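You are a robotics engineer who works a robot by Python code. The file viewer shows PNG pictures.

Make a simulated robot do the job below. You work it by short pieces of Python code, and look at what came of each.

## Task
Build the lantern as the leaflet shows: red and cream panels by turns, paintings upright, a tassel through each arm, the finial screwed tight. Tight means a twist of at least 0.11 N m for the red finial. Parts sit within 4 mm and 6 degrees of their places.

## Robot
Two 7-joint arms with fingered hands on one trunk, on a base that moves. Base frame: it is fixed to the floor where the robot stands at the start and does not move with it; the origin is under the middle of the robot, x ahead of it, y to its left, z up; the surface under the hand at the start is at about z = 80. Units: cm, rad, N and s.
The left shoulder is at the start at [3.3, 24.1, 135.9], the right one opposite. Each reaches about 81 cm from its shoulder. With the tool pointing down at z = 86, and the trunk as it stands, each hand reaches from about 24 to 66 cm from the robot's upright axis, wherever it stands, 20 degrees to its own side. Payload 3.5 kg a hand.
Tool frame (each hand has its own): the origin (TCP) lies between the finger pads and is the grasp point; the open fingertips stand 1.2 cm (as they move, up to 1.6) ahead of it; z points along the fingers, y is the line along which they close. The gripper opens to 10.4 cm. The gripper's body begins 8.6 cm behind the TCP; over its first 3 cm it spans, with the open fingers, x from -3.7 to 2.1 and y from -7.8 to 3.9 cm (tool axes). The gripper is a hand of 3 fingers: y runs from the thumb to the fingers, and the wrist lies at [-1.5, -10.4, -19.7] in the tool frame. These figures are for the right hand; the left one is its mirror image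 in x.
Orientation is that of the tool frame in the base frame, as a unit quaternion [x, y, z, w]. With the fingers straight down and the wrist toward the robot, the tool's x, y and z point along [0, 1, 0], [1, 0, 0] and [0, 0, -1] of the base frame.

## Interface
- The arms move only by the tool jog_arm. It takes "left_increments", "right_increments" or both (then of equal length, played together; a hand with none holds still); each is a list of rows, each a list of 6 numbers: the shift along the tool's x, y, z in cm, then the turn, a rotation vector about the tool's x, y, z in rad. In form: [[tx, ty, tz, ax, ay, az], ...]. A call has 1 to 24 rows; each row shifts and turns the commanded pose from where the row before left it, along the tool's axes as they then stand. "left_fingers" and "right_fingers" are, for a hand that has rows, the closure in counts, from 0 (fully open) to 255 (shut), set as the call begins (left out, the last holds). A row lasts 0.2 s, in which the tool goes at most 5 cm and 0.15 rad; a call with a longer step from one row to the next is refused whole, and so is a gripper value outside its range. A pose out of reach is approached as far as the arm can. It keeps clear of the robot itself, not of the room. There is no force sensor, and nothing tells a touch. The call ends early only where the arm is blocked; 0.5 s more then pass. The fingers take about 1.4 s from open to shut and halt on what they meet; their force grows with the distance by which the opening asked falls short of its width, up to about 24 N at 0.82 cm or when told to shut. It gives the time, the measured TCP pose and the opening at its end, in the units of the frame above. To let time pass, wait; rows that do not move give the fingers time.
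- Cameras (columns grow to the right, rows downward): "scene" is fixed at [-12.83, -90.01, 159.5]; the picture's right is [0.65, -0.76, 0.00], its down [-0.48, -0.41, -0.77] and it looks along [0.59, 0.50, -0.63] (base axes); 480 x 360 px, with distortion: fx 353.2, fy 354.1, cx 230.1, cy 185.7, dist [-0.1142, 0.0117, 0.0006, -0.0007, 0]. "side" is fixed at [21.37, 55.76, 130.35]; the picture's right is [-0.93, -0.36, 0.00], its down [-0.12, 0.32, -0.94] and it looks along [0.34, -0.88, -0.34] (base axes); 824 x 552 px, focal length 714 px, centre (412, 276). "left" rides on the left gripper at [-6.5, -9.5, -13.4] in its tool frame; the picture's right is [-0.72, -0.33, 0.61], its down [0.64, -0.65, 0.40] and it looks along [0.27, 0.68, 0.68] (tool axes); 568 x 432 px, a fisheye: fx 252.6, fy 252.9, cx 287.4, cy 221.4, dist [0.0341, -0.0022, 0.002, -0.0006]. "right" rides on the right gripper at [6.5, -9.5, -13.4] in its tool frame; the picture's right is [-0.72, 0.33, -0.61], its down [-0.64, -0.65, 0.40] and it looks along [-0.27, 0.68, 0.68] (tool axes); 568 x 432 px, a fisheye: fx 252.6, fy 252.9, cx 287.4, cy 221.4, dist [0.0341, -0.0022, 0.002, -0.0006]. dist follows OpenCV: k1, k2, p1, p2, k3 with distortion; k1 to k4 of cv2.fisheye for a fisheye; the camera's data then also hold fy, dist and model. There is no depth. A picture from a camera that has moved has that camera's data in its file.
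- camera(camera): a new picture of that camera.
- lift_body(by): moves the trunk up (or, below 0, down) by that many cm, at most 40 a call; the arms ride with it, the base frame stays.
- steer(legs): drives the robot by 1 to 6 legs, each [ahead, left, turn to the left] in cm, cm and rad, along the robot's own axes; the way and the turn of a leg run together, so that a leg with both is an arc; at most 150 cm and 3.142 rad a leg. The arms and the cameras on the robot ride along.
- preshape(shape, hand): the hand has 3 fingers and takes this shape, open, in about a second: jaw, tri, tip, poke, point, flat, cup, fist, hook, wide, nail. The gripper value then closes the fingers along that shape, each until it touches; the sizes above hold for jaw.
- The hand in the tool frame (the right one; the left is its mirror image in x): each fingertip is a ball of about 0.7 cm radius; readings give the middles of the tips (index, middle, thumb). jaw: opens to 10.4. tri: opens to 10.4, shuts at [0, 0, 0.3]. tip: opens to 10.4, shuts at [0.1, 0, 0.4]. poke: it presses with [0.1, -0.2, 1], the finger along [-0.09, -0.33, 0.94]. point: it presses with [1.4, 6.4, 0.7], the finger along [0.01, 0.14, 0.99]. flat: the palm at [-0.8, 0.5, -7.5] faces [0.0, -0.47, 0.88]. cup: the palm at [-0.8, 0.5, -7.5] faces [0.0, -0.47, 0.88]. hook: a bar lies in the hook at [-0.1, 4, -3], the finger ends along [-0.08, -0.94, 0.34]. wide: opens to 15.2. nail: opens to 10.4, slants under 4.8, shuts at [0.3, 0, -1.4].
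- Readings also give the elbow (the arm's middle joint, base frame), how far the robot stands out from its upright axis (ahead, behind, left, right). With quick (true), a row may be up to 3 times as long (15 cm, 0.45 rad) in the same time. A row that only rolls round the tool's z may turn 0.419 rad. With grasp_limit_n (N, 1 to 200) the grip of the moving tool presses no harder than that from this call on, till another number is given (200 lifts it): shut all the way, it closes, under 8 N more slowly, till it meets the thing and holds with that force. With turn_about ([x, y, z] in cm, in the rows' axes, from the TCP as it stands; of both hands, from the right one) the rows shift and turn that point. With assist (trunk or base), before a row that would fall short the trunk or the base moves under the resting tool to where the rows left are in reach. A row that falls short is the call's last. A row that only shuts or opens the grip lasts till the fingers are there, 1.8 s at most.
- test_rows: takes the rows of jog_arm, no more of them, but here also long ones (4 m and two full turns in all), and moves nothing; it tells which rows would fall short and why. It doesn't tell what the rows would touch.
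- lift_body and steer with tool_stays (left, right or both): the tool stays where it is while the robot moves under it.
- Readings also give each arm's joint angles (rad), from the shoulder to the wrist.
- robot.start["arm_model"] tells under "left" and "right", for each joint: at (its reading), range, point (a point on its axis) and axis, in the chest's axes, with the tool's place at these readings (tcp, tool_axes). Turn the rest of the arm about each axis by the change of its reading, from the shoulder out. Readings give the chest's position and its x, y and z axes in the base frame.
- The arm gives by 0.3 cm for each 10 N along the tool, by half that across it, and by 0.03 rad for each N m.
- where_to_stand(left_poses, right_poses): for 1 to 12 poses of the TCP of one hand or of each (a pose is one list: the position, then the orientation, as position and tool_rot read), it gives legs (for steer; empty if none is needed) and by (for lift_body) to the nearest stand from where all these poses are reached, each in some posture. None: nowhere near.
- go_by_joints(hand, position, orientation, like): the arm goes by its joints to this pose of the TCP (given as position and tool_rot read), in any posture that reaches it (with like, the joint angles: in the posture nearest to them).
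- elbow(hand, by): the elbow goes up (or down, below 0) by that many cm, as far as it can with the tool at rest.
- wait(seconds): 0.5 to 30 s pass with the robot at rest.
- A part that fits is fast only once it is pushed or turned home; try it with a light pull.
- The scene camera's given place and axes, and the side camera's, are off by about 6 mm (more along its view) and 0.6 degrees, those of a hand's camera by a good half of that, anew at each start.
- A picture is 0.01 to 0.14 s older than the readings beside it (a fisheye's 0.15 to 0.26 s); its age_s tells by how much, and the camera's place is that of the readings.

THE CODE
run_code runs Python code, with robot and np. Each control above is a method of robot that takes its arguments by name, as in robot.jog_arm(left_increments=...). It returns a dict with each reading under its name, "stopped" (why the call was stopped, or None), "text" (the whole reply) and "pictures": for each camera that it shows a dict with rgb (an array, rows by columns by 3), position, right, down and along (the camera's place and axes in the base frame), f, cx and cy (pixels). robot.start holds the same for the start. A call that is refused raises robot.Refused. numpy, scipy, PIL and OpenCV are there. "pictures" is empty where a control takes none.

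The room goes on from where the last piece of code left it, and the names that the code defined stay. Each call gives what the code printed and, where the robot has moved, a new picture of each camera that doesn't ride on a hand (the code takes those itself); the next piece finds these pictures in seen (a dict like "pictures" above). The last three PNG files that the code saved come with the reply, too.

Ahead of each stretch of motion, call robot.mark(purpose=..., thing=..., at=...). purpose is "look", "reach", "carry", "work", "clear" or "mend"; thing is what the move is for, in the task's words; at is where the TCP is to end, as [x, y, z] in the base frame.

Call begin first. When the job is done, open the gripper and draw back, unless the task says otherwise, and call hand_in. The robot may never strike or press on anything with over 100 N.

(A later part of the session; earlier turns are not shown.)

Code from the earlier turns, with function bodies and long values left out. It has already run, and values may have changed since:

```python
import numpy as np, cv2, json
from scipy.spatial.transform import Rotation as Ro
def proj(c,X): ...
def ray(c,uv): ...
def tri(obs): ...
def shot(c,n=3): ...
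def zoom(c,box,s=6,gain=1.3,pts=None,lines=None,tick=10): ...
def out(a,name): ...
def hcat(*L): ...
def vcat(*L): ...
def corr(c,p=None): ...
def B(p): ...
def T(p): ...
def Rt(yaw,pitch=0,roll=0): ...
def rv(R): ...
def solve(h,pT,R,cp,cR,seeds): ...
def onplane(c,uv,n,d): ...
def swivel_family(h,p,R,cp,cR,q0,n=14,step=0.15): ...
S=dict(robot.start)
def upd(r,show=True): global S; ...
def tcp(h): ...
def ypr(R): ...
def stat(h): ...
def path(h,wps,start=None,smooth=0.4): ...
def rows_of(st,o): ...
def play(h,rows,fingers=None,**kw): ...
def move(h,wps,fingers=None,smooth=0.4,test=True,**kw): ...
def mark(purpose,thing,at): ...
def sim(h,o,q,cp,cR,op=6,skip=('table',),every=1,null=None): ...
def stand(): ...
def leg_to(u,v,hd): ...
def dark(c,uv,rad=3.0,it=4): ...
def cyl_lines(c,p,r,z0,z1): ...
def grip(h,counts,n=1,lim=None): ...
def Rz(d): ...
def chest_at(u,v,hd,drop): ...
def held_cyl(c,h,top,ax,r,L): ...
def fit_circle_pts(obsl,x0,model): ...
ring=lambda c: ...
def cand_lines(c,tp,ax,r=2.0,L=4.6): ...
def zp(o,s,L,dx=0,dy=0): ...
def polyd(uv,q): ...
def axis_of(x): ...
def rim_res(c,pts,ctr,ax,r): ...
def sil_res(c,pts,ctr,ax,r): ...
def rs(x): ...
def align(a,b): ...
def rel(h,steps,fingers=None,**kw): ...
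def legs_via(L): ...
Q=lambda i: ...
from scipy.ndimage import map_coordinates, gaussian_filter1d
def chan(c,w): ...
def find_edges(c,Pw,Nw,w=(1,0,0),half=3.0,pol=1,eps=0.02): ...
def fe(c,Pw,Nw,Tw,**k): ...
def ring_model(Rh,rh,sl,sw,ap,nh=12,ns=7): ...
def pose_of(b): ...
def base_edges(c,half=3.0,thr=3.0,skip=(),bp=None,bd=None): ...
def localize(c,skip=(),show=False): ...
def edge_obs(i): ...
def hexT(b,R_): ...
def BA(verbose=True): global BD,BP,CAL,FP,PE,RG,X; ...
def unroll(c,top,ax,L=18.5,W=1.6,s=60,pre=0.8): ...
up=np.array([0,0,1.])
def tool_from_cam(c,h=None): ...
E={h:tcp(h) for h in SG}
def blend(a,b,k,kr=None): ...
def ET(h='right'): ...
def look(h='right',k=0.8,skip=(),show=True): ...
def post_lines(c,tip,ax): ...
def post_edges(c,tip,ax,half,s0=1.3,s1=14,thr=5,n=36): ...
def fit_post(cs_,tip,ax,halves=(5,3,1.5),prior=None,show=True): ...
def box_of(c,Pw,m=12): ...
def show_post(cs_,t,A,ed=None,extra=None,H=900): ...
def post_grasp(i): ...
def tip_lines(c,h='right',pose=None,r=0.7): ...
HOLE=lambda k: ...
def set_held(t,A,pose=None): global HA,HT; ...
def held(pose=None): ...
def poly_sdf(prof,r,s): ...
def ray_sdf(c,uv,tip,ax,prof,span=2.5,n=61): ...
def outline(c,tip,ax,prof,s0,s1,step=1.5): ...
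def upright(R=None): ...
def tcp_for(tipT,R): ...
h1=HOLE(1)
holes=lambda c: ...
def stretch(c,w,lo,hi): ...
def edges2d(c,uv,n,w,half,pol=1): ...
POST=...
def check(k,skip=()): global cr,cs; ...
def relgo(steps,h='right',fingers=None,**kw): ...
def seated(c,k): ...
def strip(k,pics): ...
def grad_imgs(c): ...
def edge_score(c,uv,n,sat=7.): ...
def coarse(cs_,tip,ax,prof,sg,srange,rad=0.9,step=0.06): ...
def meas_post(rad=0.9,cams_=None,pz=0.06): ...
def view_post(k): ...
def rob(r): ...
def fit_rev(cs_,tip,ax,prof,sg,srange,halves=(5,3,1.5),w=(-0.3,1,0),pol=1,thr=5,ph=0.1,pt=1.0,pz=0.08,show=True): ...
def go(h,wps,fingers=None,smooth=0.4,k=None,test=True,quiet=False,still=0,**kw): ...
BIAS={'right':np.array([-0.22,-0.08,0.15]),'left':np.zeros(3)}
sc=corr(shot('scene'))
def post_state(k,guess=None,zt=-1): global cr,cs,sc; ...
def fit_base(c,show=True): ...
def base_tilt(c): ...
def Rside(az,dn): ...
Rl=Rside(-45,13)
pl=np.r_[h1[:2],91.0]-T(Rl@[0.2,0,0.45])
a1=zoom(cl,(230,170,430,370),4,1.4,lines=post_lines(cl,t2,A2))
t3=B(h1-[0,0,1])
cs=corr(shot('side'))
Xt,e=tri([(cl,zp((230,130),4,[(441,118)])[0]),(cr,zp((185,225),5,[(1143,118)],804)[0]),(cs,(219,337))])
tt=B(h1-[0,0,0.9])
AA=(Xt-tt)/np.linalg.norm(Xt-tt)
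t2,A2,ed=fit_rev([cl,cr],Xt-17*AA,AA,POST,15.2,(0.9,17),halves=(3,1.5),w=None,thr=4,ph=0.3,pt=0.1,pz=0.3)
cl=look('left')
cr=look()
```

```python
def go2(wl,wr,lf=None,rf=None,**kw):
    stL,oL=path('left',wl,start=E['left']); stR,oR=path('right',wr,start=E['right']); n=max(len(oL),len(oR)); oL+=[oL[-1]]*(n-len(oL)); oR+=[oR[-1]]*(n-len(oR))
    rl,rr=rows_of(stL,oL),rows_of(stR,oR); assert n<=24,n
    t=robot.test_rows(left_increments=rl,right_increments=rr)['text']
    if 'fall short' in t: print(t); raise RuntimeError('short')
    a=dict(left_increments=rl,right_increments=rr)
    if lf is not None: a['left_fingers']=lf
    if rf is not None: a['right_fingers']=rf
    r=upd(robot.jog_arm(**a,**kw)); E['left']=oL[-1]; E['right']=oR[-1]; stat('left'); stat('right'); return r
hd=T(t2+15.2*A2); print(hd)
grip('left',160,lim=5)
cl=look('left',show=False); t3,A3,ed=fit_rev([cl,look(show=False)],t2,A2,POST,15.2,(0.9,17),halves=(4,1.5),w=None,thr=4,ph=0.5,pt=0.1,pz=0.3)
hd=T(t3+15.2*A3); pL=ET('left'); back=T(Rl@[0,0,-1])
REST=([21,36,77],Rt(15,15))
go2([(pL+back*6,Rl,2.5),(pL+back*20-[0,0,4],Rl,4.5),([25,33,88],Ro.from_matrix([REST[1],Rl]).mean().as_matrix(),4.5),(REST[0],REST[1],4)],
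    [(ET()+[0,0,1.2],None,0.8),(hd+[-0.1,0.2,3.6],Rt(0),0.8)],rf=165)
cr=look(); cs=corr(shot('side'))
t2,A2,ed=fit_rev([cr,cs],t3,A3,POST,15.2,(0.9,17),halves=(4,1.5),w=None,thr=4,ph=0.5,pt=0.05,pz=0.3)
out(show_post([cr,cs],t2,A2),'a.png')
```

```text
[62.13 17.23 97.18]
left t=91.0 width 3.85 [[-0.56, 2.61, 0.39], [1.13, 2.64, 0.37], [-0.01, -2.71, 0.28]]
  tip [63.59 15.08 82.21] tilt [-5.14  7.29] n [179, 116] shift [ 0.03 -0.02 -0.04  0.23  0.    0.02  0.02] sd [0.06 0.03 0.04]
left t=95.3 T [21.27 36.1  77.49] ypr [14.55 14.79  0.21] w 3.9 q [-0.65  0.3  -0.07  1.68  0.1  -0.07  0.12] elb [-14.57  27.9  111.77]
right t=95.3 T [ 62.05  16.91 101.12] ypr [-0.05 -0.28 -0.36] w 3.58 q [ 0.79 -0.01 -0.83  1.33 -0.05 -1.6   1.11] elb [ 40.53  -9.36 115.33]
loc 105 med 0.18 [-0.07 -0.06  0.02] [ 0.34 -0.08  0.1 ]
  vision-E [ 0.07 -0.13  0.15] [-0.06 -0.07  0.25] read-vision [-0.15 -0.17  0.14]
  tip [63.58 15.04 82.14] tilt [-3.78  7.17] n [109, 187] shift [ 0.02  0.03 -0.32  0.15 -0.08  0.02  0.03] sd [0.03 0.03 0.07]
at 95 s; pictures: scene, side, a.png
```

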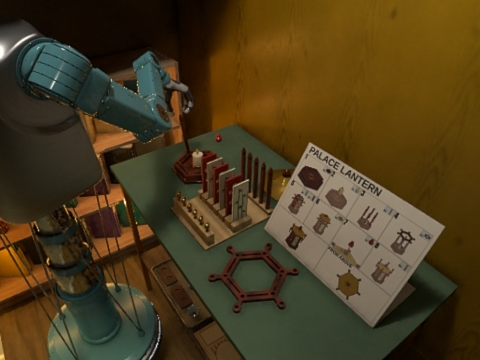

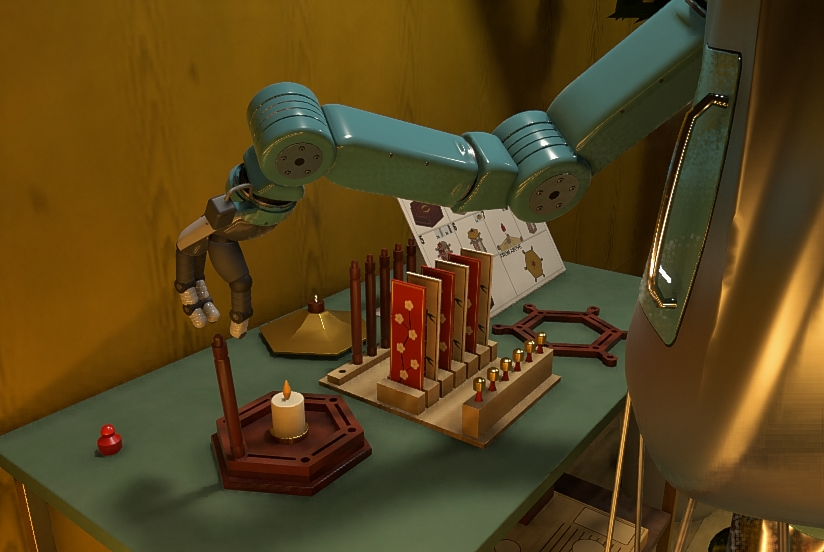

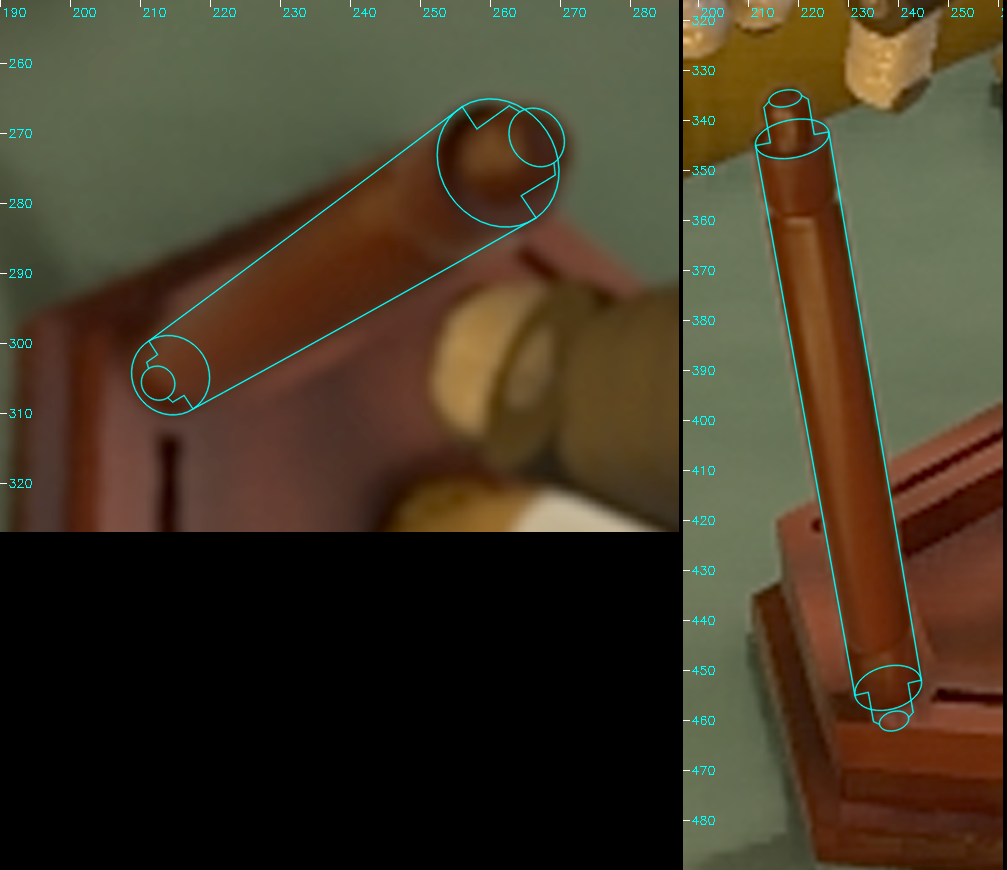

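```python
hd=T(t2+15.2*A2); Rr=Rt(0)
go('right',[(hd+[-0.08,0.25,0.4],Rr,1.8)],fingers=185)
grip('right',255,lim=4)
cr=look(); cs=corr(shot('side'))
t2,A2,ed=fit_rev([cr,cs],t2,A2,POST,15.2,(0.9,13.5),halves=(4,1.5),w=None,thr=4,ph=0.3,pt=0.05,pz=0.1); set_held(t2,A2,tool_from_cam(cr)); print(HT+15.2*HA)
hd=T(t2+15.2*A2); d=h1+[0,0,14.15]-hd; print(d)
Rp=Ro.from_rotvec(0.6*rv(align(A2,up))).as_matrix()@E['right'][1]
go('right',[(h1+[0,0,14.15]-T(Rp@(HT+15.2*HA)),Rp,0.8)],still=1)
a=post_state(1); print(S['right_fingertips']); out(a,'a.png')
```

```text
right t=96.6 aim [62.5  17.19 97.59] read-aim [-0.26  0.08 -0.11] [-0.36  0.28 -0.37] w 2.87 q [ 0.76 -0.03 -0.84  1.24 -0.08 -1.5   1.14] elb [ 39.93  -9.03 114.75]
right t=98.1 width 0.17 [[0.46, -0.17, 0.29], [-1.07, 1.06, 0.47], [0.05, -1.1, 0.38]]
loc 103 med 0.15 [-0.1  -0.12  0.04] [ 0.1  -0.07  0.13]
  vision-E [-0.01 -0.   -0.13] [-0.09 -0.01 -0.3 ] read-vision [-0.23  0.05  0.07]
  tip [63.57 14.99 82.16] tilt [-4.67  7.75] n [56, 76] shift [ 0.03  0.04  0.22 -0.17  0.01  0.02  0.01] sd [0.03 0.04 0.07]
[-0.14 -0.17  0.28]
[ 1.26 -1.93 -0.04]
right t=99.6 aim [63.76 15.24 97.41] read-aim [-0.14 -0.09  0.19] [-0.17  0.29 -0.13] w 0.02 q [ 0.73  0.05 -0.76  1.31  0.01 -1.45  1.1 ] elb [ 40.4  -11.9  113.82]
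  tip [63.53 15.06 82.16] tilt [-6.75  4.91] n [29, 77, 44] shift [ 0.05  0.06  1.54 -1.7   0.    0.    0.01 -0.  ] sd [0.04 0.04 0.08]
head in tool [ 1.1  -2.11  0.27] hand-aim [ 0.08 -0.   -0.14]
[[0.46, -0.17, 0.29], [-1.02, 1.03, 0.36], [0.05, -1.1, 0.38]]
at 100 s; pictures: scene, side, a.png
```

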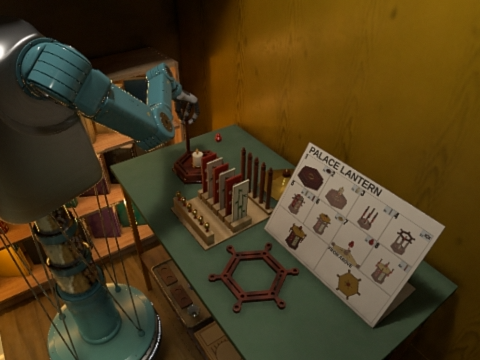

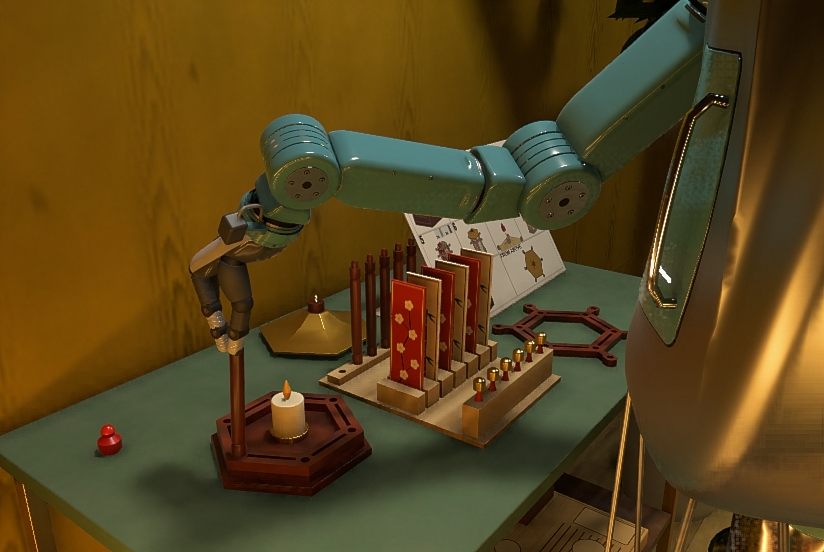

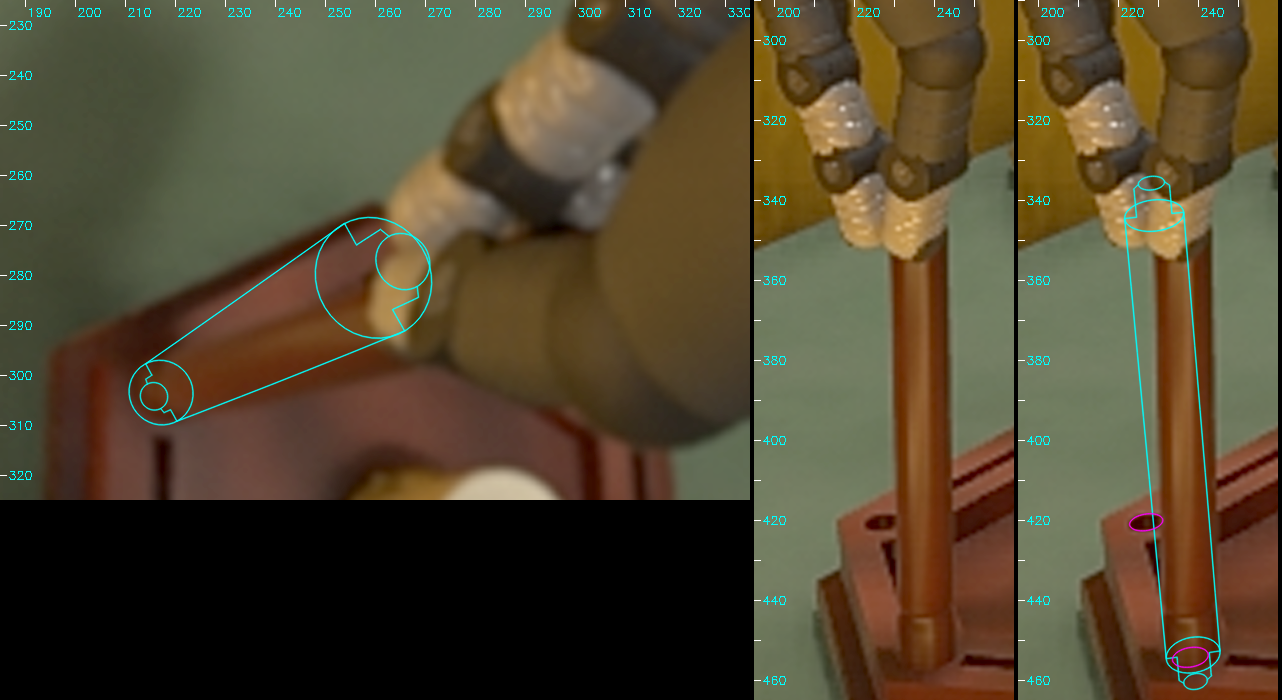

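```python
def find_standing(k,L,rng=10,step=0.5,s1=13,foot=None):
    foot=B(HOLE(k)) if foot is None else foot; gr=np.arange(-rng,rng+.01,step); best=None; ss=np.linspace(2,s1,24); SC=np.zeros((len(gr),len(gr)))
    for i,a in enumerate(gr):
        for j,b in enumerate(gr):
            if np.hypot(a,b)>rng+1: continue
            ax=B(axis_of(np.tan(np.radians([a,b])))); Cc=foot+ss[:,None]*ax; s_=0
            for c in L:
                e=np.cross(ax,Cc-c['position']); e/=np.linalg.norm(e,axis=1)[:,None]
                u1=proj(c,Cc+0.72*e); u2=proj(c,Cc-0.72*e); n=u1-u2; n/=np.linalg.norm(n,axis=1)[:,None]
                s_+=(edge_score(c,u1,n).mean()+edge_score(c,u2,n).mean())*(0.5 if c['name']=='scene' else 1)
            SC[i,j]=s_
    i,j=np.unravel_index(SC.argmax(),SC.shape); ax=B(axis_of(np.tan(np.radians([gr[i],gr[j]])))); print('  lean',gr[i],gr[j],'%.2f'%SC.max())
    return foot-0.9*ax,ax
t2,A2=find_standing(1,[cr,cs,sc])
t2,A2,ed=fit_rev([cr,cs,sc],t2,A2,POST,15.2,(0.9,13.5),halves=(2,1.5),w=None,thr=4,ph=0.3,pt=0.05,pz=0.1); set_held(t2,A2,tool_from_cam(cr)); print(HT+15.2*HA)
out(show_post([cr,cs,sc],t2,A2),'a.png')
```

```text
lean -5.5 0.0 4.36
  tip [63.63 15.09 82.07] tilt [-5.55  0.14] n [86, 133, 38] shift [ 0.04  0.02  0.05 -0.02 -0.01 -0.01  0.03 -0.  ] sd [0.03 0.04 0.08]
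[-0.13 -1.68  0.15]
at 100 s; pictures: a.png
```

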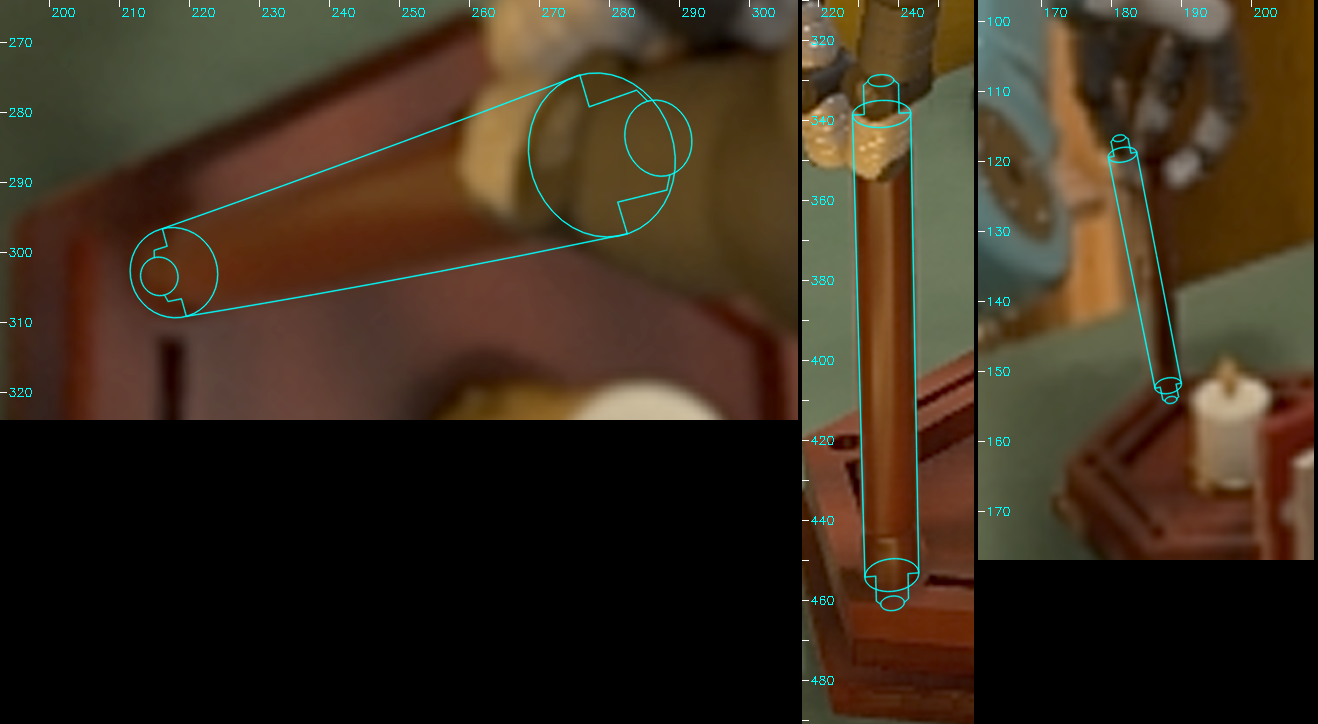

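```python
A0=B(axis_of(np.tan(np.radians([-1.3,-3.0]))))
t2,A2,ed=fit_rev([cr,cs,sc],B(h1)-0.93*A0,A0,POST,15.2,(0.9,13.5),halves=(2,1.5),w=None,thr=4,ph=0.2,pt=0.05,pz=0.1); set_held(t2,A2,tool_from_cam(cr)); print(HT+15.2*HA)
out(show_post([cr,cs,sc],t2,A2),'a.png')
```

```text
tip [63.56 15.15 82.06] tilt [-1.52 -3.34] n [93, 141, 36] shift [ 0.04  0.01  0.12  0.08  0.    0.02  0.03 -0.  ] sd [0.03 0.04 0.07]
[-0.98 -0.68  0.01]
at 100 s; pictures: a.png
```

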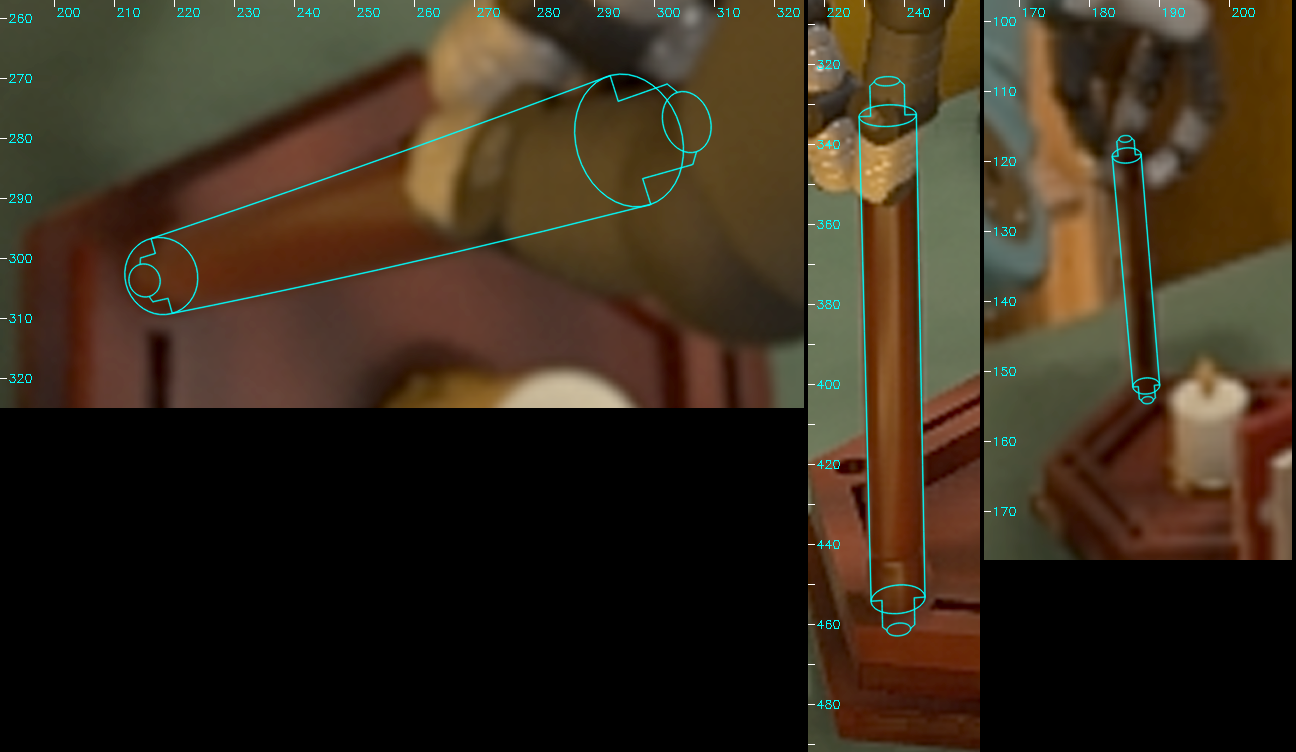

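```python
relgo([(0.12,0.28,0),(0.12,0.28,0),(0.11,0.28,0),(0,0,0)])
grip('right',175,lim=200)
cr=look(show=False); cs=corr(shot('side')); sc=corr(shot('scene'))
t2,A2=find_standing(1,[cr,cs,sc],s1=14)
t2,A2,ed=fit_rev([cr,cs,sc],t2,A2,POST,15.2,(0.9,17),halves=(2,1.5),w=None,thr=4,ph=0.3,pt=0.05,pz=0.1)
out(show_post([cr,cs,sc],t2,A2),'a.png')
```

```text
right t=100.6 aim [64.11 16.08 97.42] read-aim [-0.1  -0.16  0.09] w 0.01 [[0.46, -0.17, 0.29], [-1.06, 0.87, 0.38], [-0.03, -1.22, 0.28]]
right t=101.8 width 3.15 [[0.59, 2.32, 0.32], [-1.13, 2.43, 0.37], [0.0, -2.45, 0.34]]
  lean -6.5 5.0 4.27
  tip [63.68 15.03 82.08] tilt [-6.4   4.91] n [93, 175, 57] shift [ 0.01  0.01 -0.01  0.03 -0.01 -0.01  0.02  0.  ] sd [0.03 0.03 0.06]
at 103 s; pictures: scene, side, a.png
```

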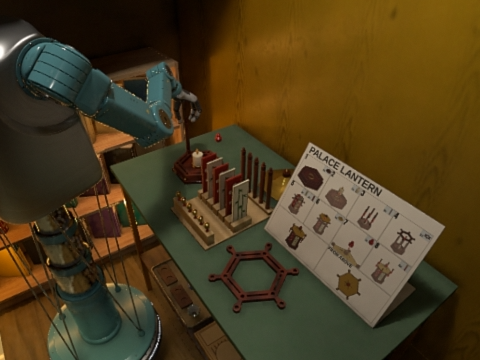

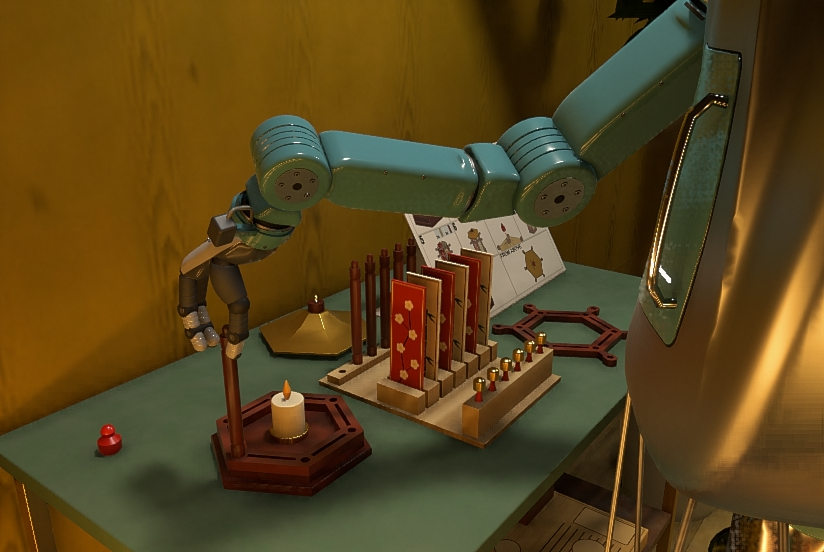

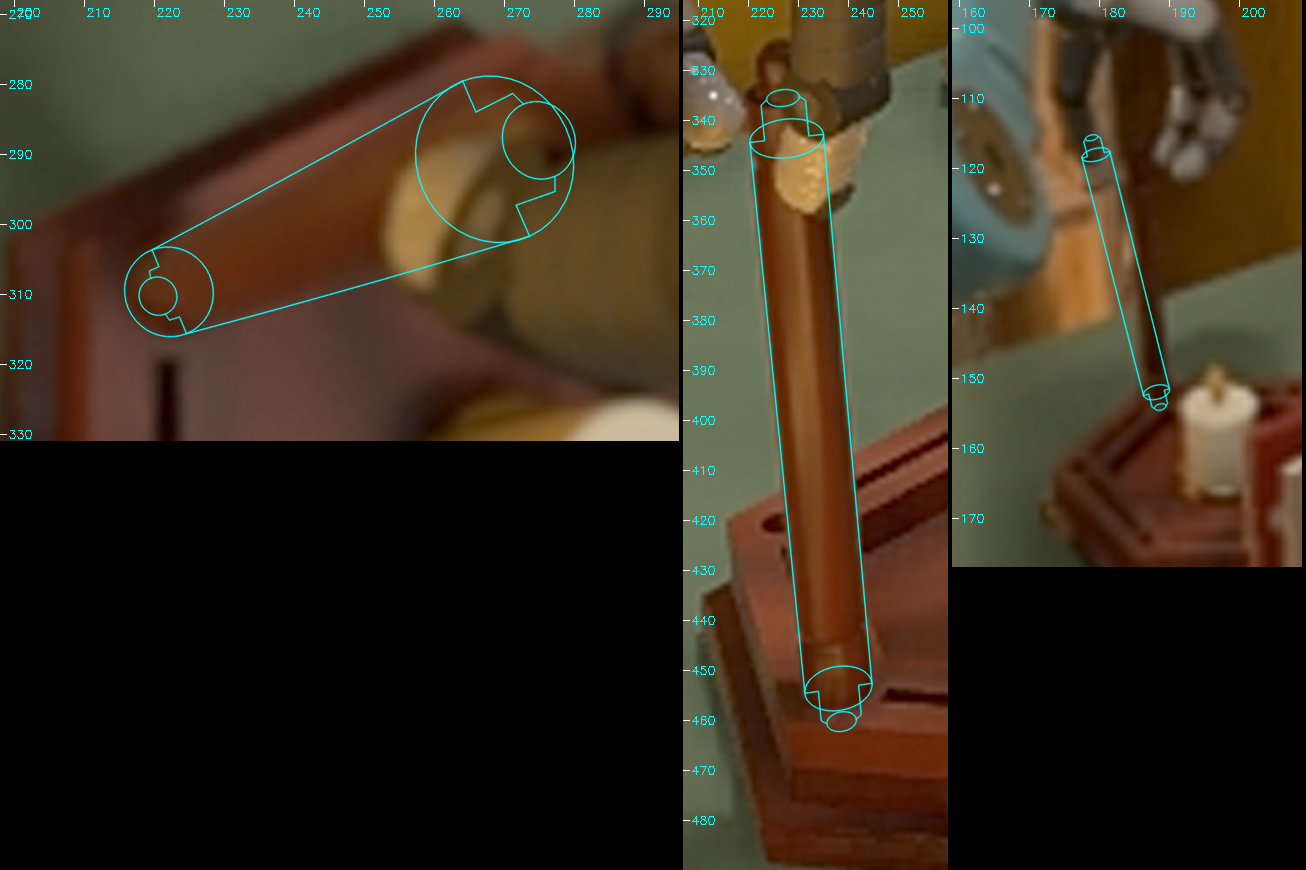

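```python
mark('reach','post',post_grasp(1))
p0=ET()
go('right',[(p0+[0,0,3.5],None,1.8),([67,5,102],Rt(0),4.5),(post_grasp(1)+[0,0,4],Rt(0),4.5)],fingers=185,still=1)
cr=look(); cs=corr(shot('side')); sc=corr(shot('scene'))
t2,A2,ed=fit_rev([cr,cs,sc],B(h1)-up,up,POST,15.2,(0.9,17),halves=(2,1.5),w=None,thr=4,ph=0.3,pt=0.05,pz=0.1)
out(show_post([cr,cs,sc],B(h1)-up,up),'a.png')
```

```text
right t=105.2 aim [ 69.33 -12.63 100.2 ] read-aim [-0.22 -0.15  0.04] [0.16 0.02 0.11] w 3.04 q [ 0.45  0.72 -0.44  1.75  0.36 -1.35  0.82] elb [ 38.5  -33.04 115.27]
loc 117 med 0.11 [ 0.01 -0.08  0.03] [-0.02 -0.09  0.09]
  vision-E [-0.05 -0.09 -0.11] [0.34 0.06 0.04] read-vision [-0.17 -0.04  0.18]
  tip [63.6  15.11 81.97] tilt [ 0.4  -0.29] n [38, 189, 42] shift [-0.02  0.02 -0.1   0.12 -0.02 -0.    0.03 -0.  ] sd [0.02 0.03 0.05]
at 105 s; pictures: scene, side, a.png
```

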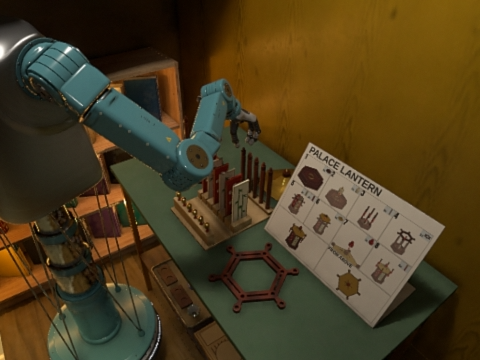

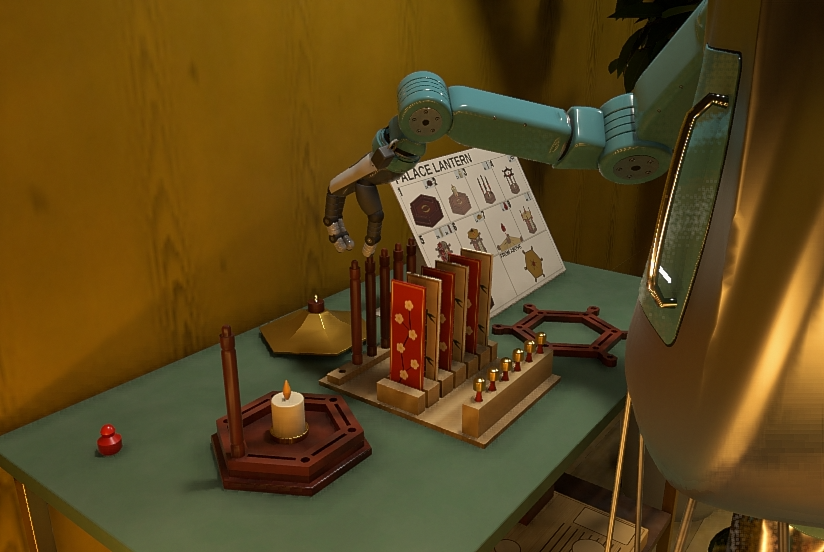

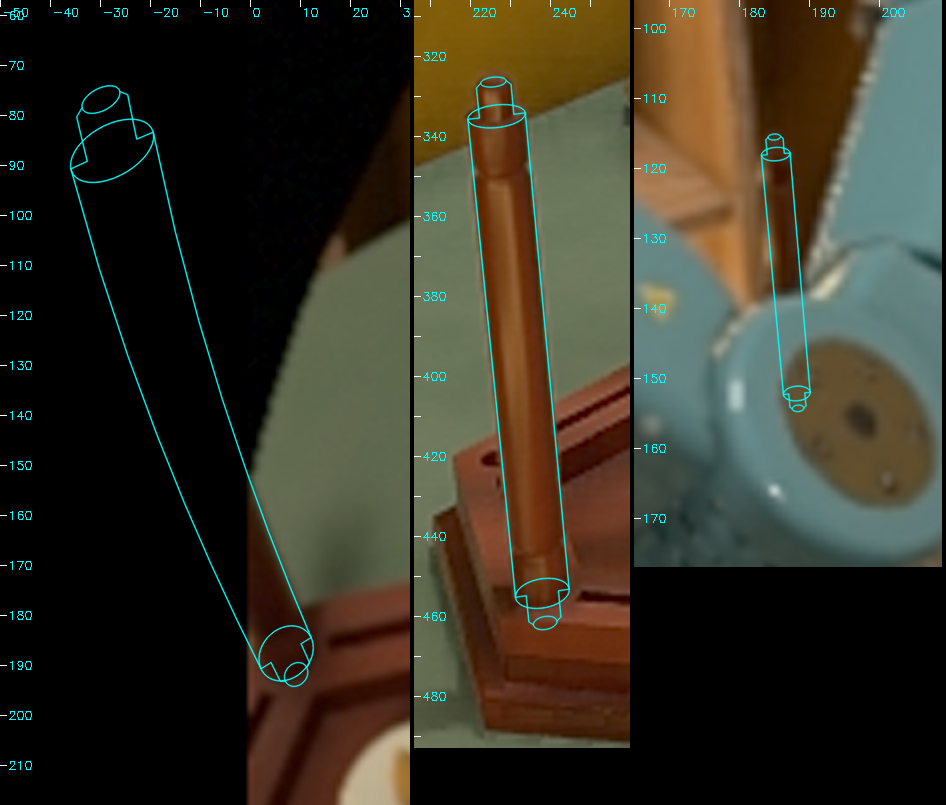

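```python
def post_grasp(i): return np.r_[Q(i)[:2]+[-0.08,0.14],96.2]
go('right',[(post_grasp(1),Rt(0),1.8)])
grip('right',240,lim=200)
cr=look(); cs=corr(shot('side'))
t2,A2,ed=fit_rev([cr,cs],B(np.r_[Q(1)[:2],80.6]),up,POST,15.2,(0.9,13.5),halves=(2.5,1.5),w=None,thr=4,ph=0.1,pt=0.05,pz=0.03); set_held(t2,A2,tool_from_cam(cr)); print(HT+15.2*HA)
out(hcat(zoom(cr,(240,230,325,310),9,1.4),show_post([cr,cs],t2,A2)),'a.png')
```

```text
right t=106.6 aim [ 69.35 -12.69  96.2 ] read-aim [-0.16  0.16  0.02] [-0.22  0.46  0.11] w 3.04 q [ 0.42  0.68 -0.47  1.67  0.31 -1.26  0.82] elb [ 37.81 -32.29 113.92]
right t=107.7 width 1.3 [[0.62, 1.06, 0.24], [-1.21, 1.18, 0.19], [-0.03, -0.94, 0.23]]
loc 110 med 0.09 [-0.02 -0.06  0.24] [ 0.02 -0.26 -0.02]
  vision-E [ 0.06  0.07 -0.11] [-0.17  0.39  0.15] read-vision [-0.21  0.07  0.16]
  tip [ 69.42 -12.82  80.6 ] tilt [-0.27 -0.42] n [99, 108] shift [-0.   -0.02  0.1   0.07 -0.    0.    0.02] sd [0.03 0.04 0.03]
[-0.31 -0.06  0.29]
at 108 s; pictures: scene, side, a.png
```

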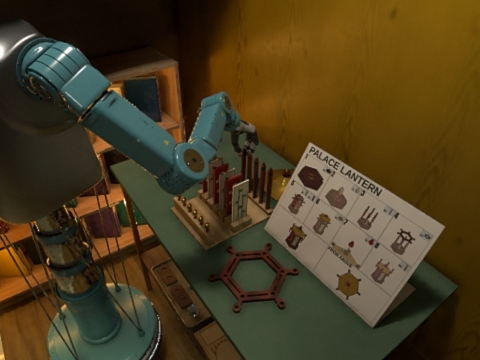

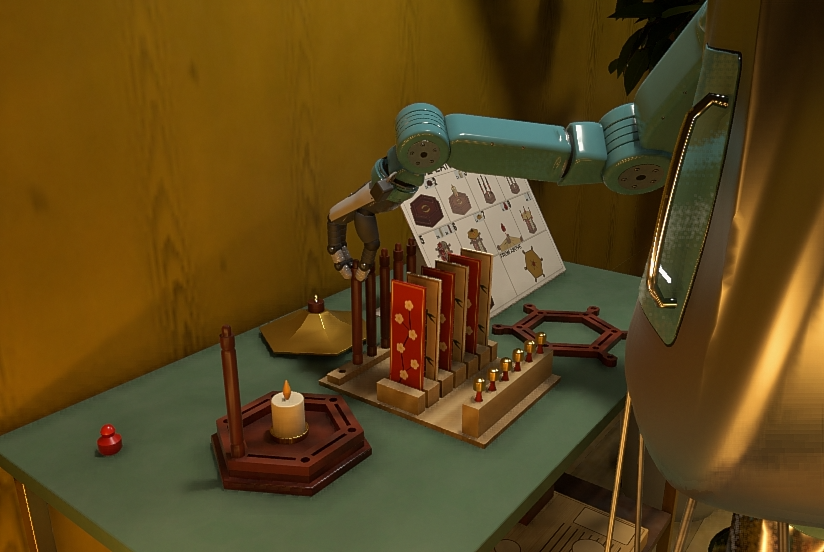

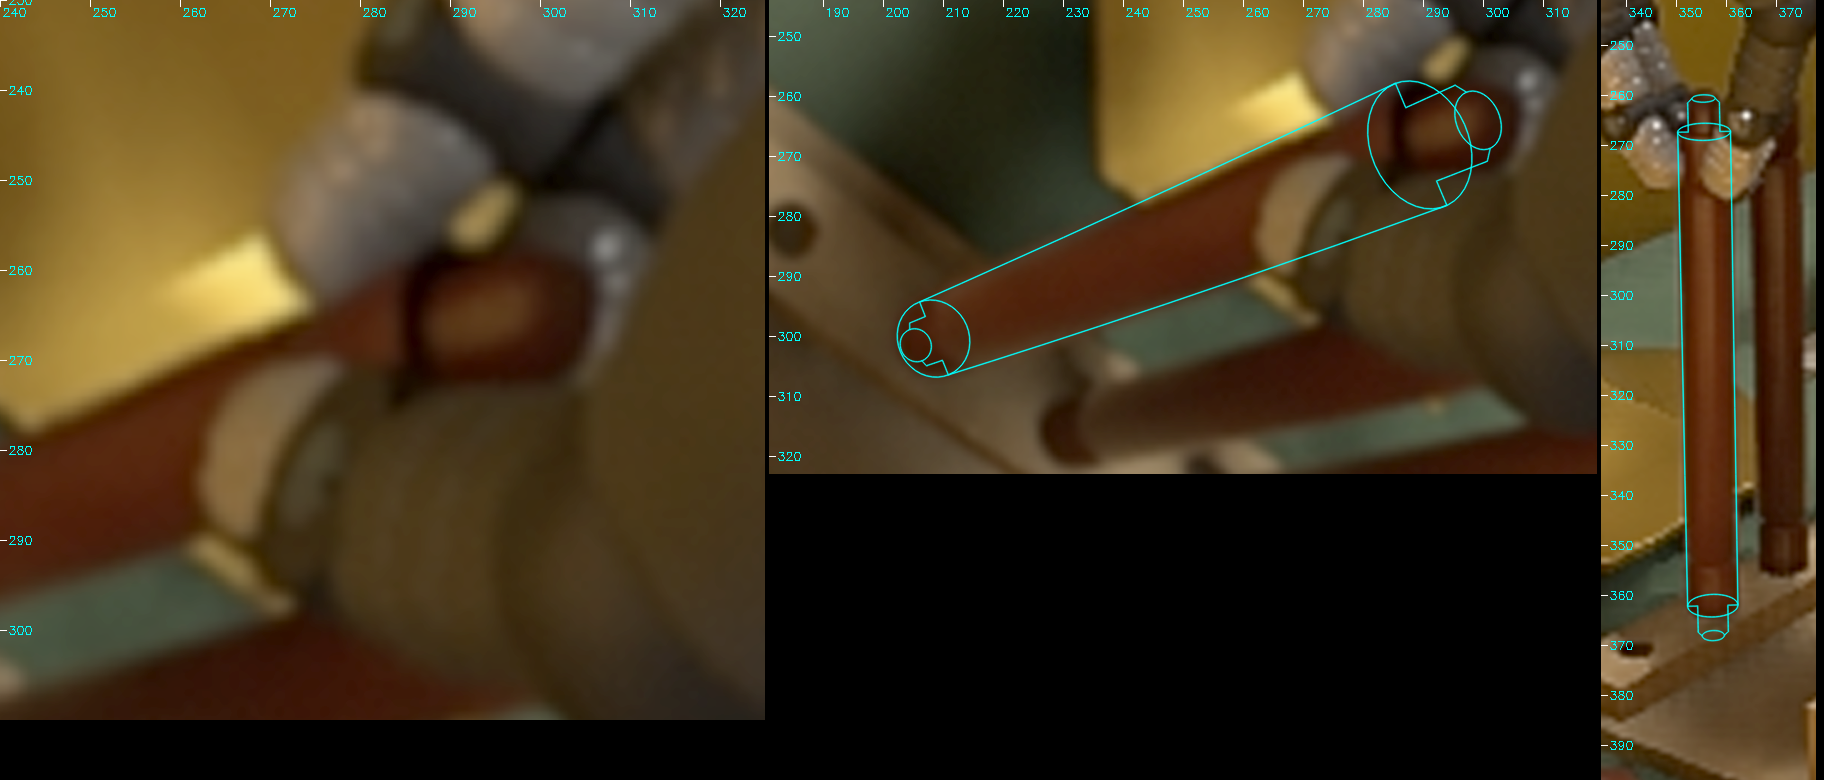

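```python
mark('carry','post',HOLE(0)+[0,0,14.6])
p0=ET()
go('right',[(p0+[0,0,1.6],None,0.8),(p0+[0,0.3,4.3],None,2),(np.array([69.5,-4.5,100.6]),Rt(35),3)],fingers=229,still=1)
print(S['right_fingertips'])
cr=look(); cs=corr(shot('side')); sc=corr(shot('scene'))
t2,A2=meas_post(1.2); print(HT,HA,HT+15.2*HA)
out(show_post([cr,cs,sc],t2,A2),'a.png')
```

```text
right t=110.3 aim [ 69.5  -4.5 100.6] read-aim [-0.29  0.03  0.33] [ 0.07 -0.15 -0.31] w 1.25 q [ 0.62  0.69 -0.58  1.62  0.7  -1.14  0.26] elb [ 41.2  -30.57 116.73]
[[0.62, 1.24, 0.47], [-1.07, 1.23, 0.38], [0.04, -1.23, 0.21]]
loc 158 med 0.15 [-0.09  0.    0.11] [-0.33 -0.13  0.22]
  vision-E [-0.11 -0.05  0.05] [-0.02 -0.02 -0.5 ] read-vision [-0.17  0.06  0.24]
  coarse [ 0.17 -0.39  0.  ] 1.55
  tip [69.81 -4.98 85.2 ] tilt [-0.83  0.67] n [90, 125] shift [-0.07  0.02 -0.09  0.01 -0.    0.    0.03] sd [0.03 0.04 0.05]
[-0.61  0.09 15.49] [ 0.02 -0.   -1.  ] [-0.35  0.02  0.29]
at 110 s; pictures: scene, side, a.png
```

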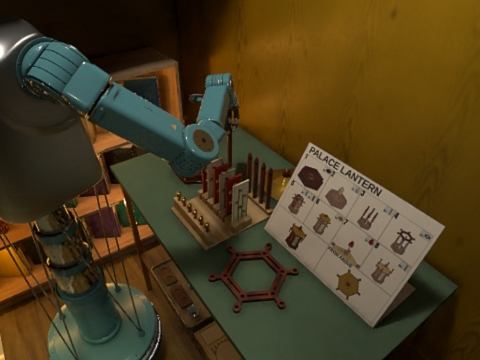

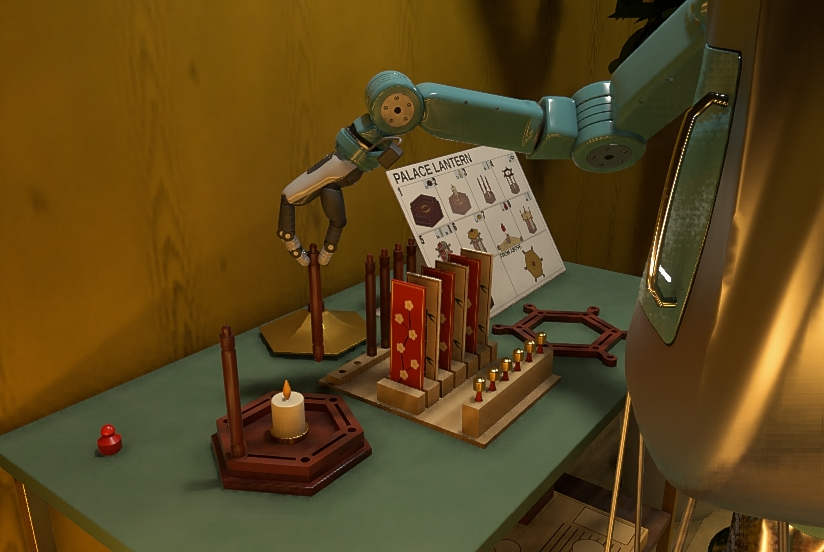

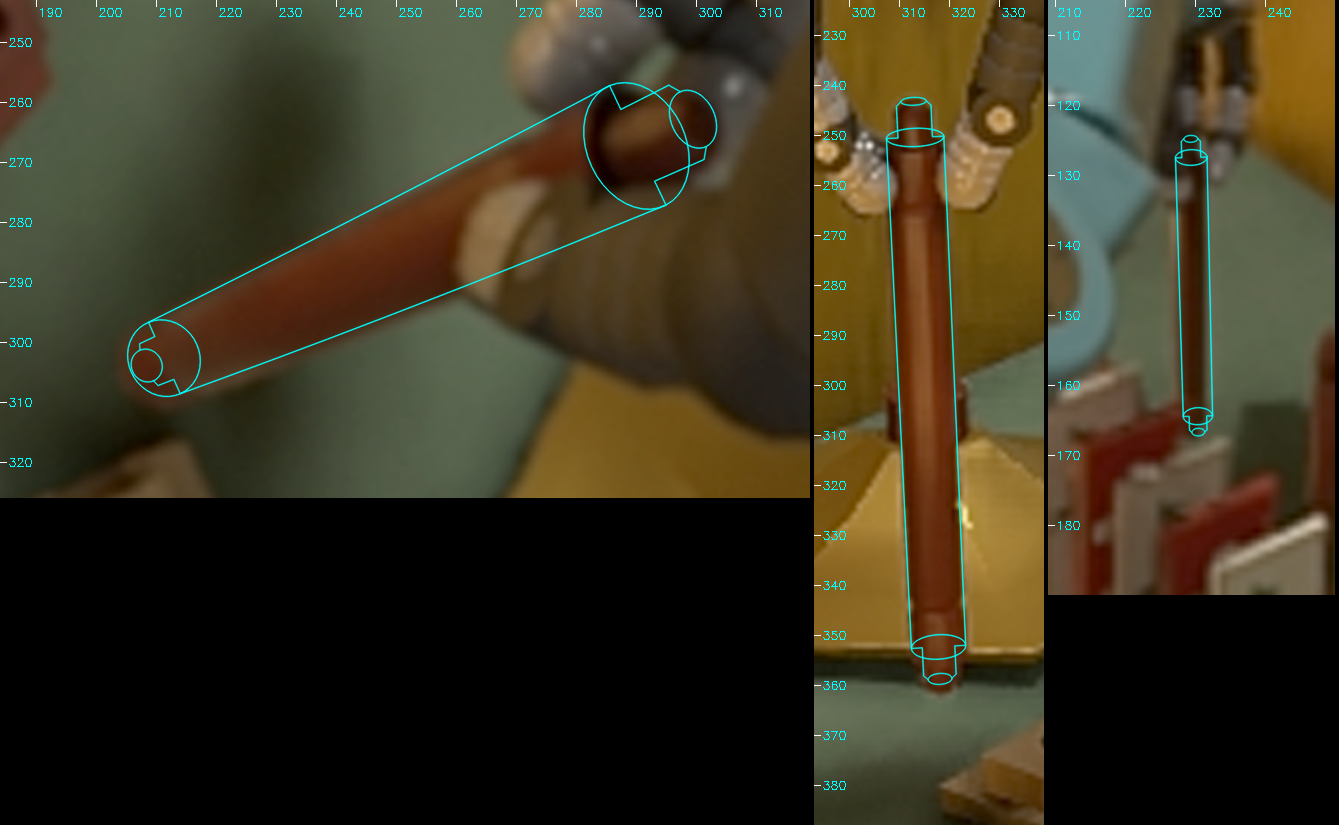

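```python
def hue_key(c,pts,name='hue'):
    uv=proj(c,pts); col=np.stack([map_coordinates(c['rgb'][...,k].astype(float),[uv[:,1],uv[:,0]],order=1,mode='nearest') for k in range(3)],1)
    col/=np.linalg.norm(col,axis=1)[:,None]+1e-6; c0=np.median(col,0); c0/=np.linalg.norm(c0)
    im=c['rgb'].astype(np.float32); c[('ch',name)]=np.linalg.norm(im-(im@c0.astype(np.float32))[...,None]*c0.astype(np.float32),axis=2); return c0
def coarse(cs_,tip,ax,prof,sg,srange,rad=0.9,step=0.06,w=('hue',)):
    a=np.cross(ax,[0,1,0]); a/=np.linalg.norm(a); b=np.cross(ax,a); gr=np.arange(-rad,rad+1e-6,step); GA,GB=np.meshgrid(gr,gr,indexing='ij'); sc_=np.zeros(GA.shape)
    for c in cs_:
        uv,n=outline(c,tip,ax,prof,*srange,step=1.2); d=ray(c,uv); w_=c['position']-tip; dp=d-(d@ax)[:,None]*ax; wp=w_-(w_@ax)*ax
        Y=c['position']+d*(-(dp@wp)/(dp*dp).sum(1))[:,None]; k=np.clip((sg-(Y-tip)@ax)/sg,0,1)[:,None]
        Ja=(proj(c,Y+0.1*a)-uv)*10*k; Jb=(proj(c,Y+0.1*b)-uv)*10*k
        U=uv+GA[...,None,None]*Ja+GB[...,None,None]*Jb; wt=k[:,0]**2; im=chan(c,w)
        f=lambda V:map_coordinates(im,[V[...,1],V[...,0]],order=1,mode='nearest')
        dd=f(U+n)-f(U-n); sc_+=(np.sign(dd)*np.sqrt(np.abs(dd))*wt).sum(-1)/wt.sum()
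    i=np.unravel_index(sc_.argmax(),sc_.shape); hd=tip+ax*sg; A=hd-(tip+GA[i]*a+GB[i]*b); A/=np.linalg.norm(A)
    return hd-sg*A,A,sc_
def meas_post(rad=0.9,cams_=None,pz=0.06,ph=0.06):
    t1,A1=held(tool_from_cam(cr)); L=cams_ or [cr,cs]
    for c in L: hue_key(c,t1+A1*np.linspace(5,12,20)[:,None])
    t2,A2,sc_=coarse(L,t1,A1,POST,15.2,(0,13.5),rad); print('  coarse',T(t2-t1),'%.2f'%sc_.max())
    for c in L: hue_key(c,np.vstack([t2+A2*np.linspace(3,12,20)[:,None]+d for d in B([[0.35,0.35,0],[-0.35,-0.35,0]])]))
    t2,A2,ed=fit_rev(L,t2,A2,POST,15.2,(0,13.5),halves=(2,1.5),w=('hue',),thr=2,pz=pz,ph=ph)
    set_held(t2,A2,tool_from_cam(cr)); global ED; ED=ed; return t2,A2
t2,A2=meas_post(0.9); print(HT,HA,HT+15.2*HA)
d=dict(cr); d['rgb']=np.repeat(np.clip(chan(cr,('hue',))*3,0,255)[...,None],3,2).astype(np.uint8)
out(hcat(show_post([cr,cs,sc],t2,A2),zoom(d,(190,240,320,325),4,1,pts=ED[0])),'a.png')
```

```text
coarse [-0.34  0.34 -0.  ] 4.13
  tip [69.78 -4.97 85.17] tilt [-0.54  0.62] n [65, 123] shift [-0.21  0.41 -0.04  0.02 -0.03 -0.    0.03] sd [0.04 0.04 0.05]
[-0.59  0.07 15.52] [ 0.01 -0.   -1.  ] [-0.38  0.06  0.32]
at 110 s; pictures: a.png
```

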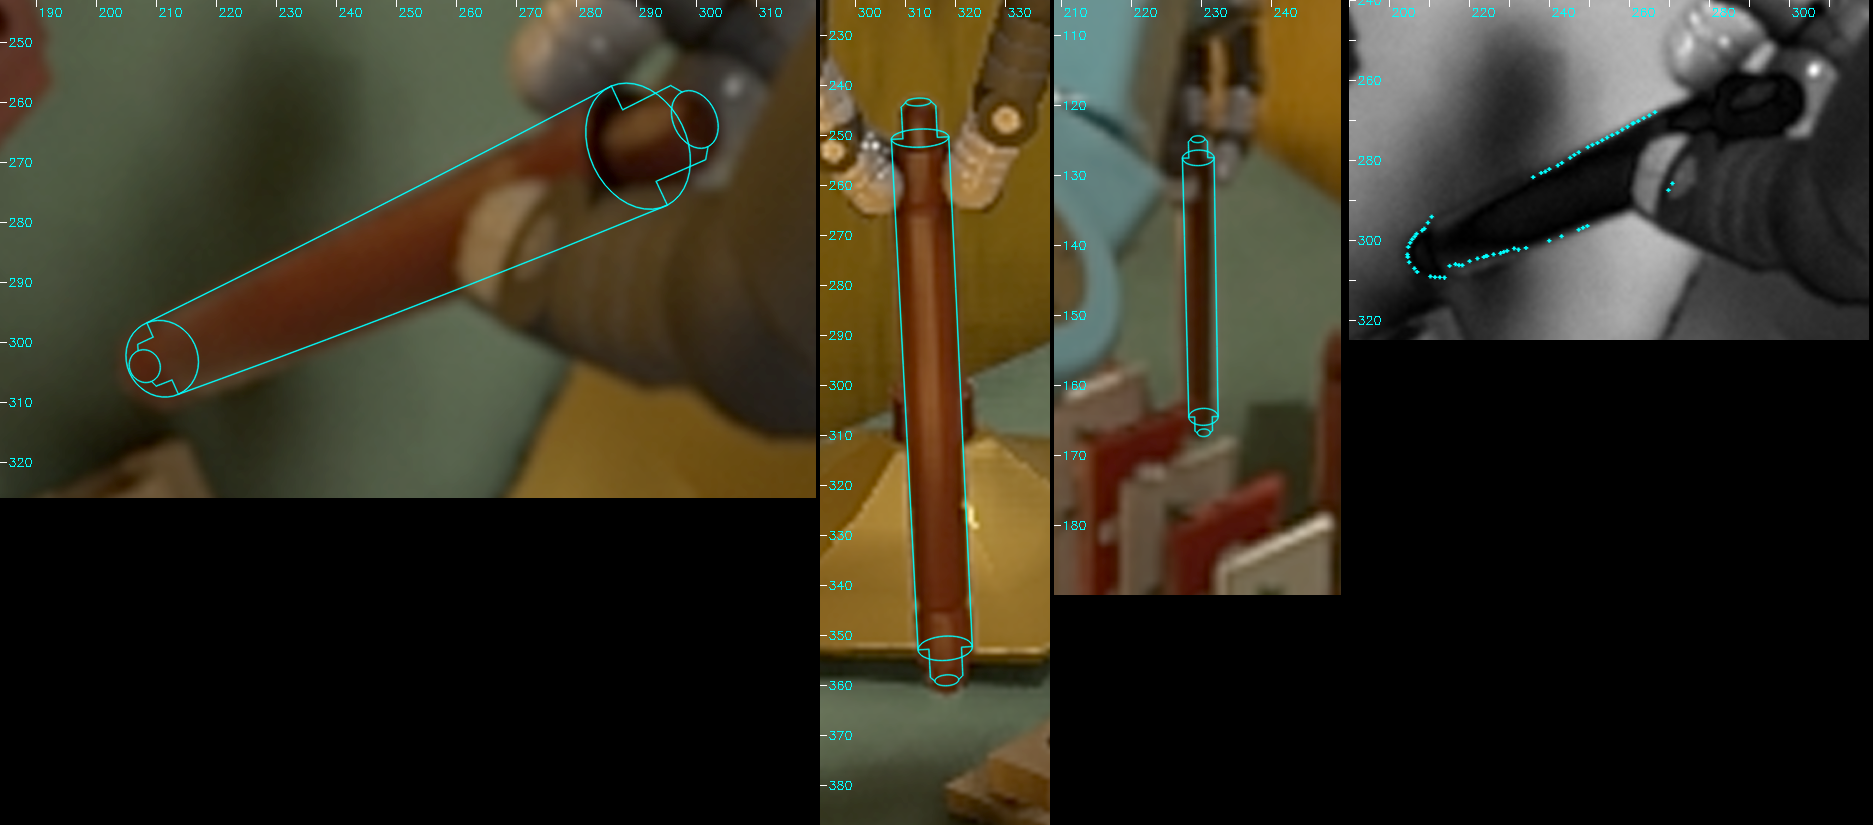

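```python
c1=dict(cr); c1['rgb']=robot.camera(camera='right')['pictures']['right']['rgb']
bx=(195,285,245,320); bs=(303,338,333,368)
out(vcat(hcat(zoom(cr,bx,12,1.8),zoom(stretch(cr,(.3,.6,.1),20,110),bx,12,1,lines=post_lines(cr,t2,A2)),zoom(stretch(cr,(1,-1,0),-20,50),bx,12,1,lines=post_lines(cr,t2,A2))),
 hcat(zoom(cs,bs,14,1.6),zoom(cs,bs,14,1.6,lines=post_lines(cs,t2,A2),pts=ED[1]),zoom(cs,(298,238,328,268),14,1.6,lines=post_lines(cs,t2,A2)))),'a.png')
```

```text
at 110 s; pictures: a.png
```

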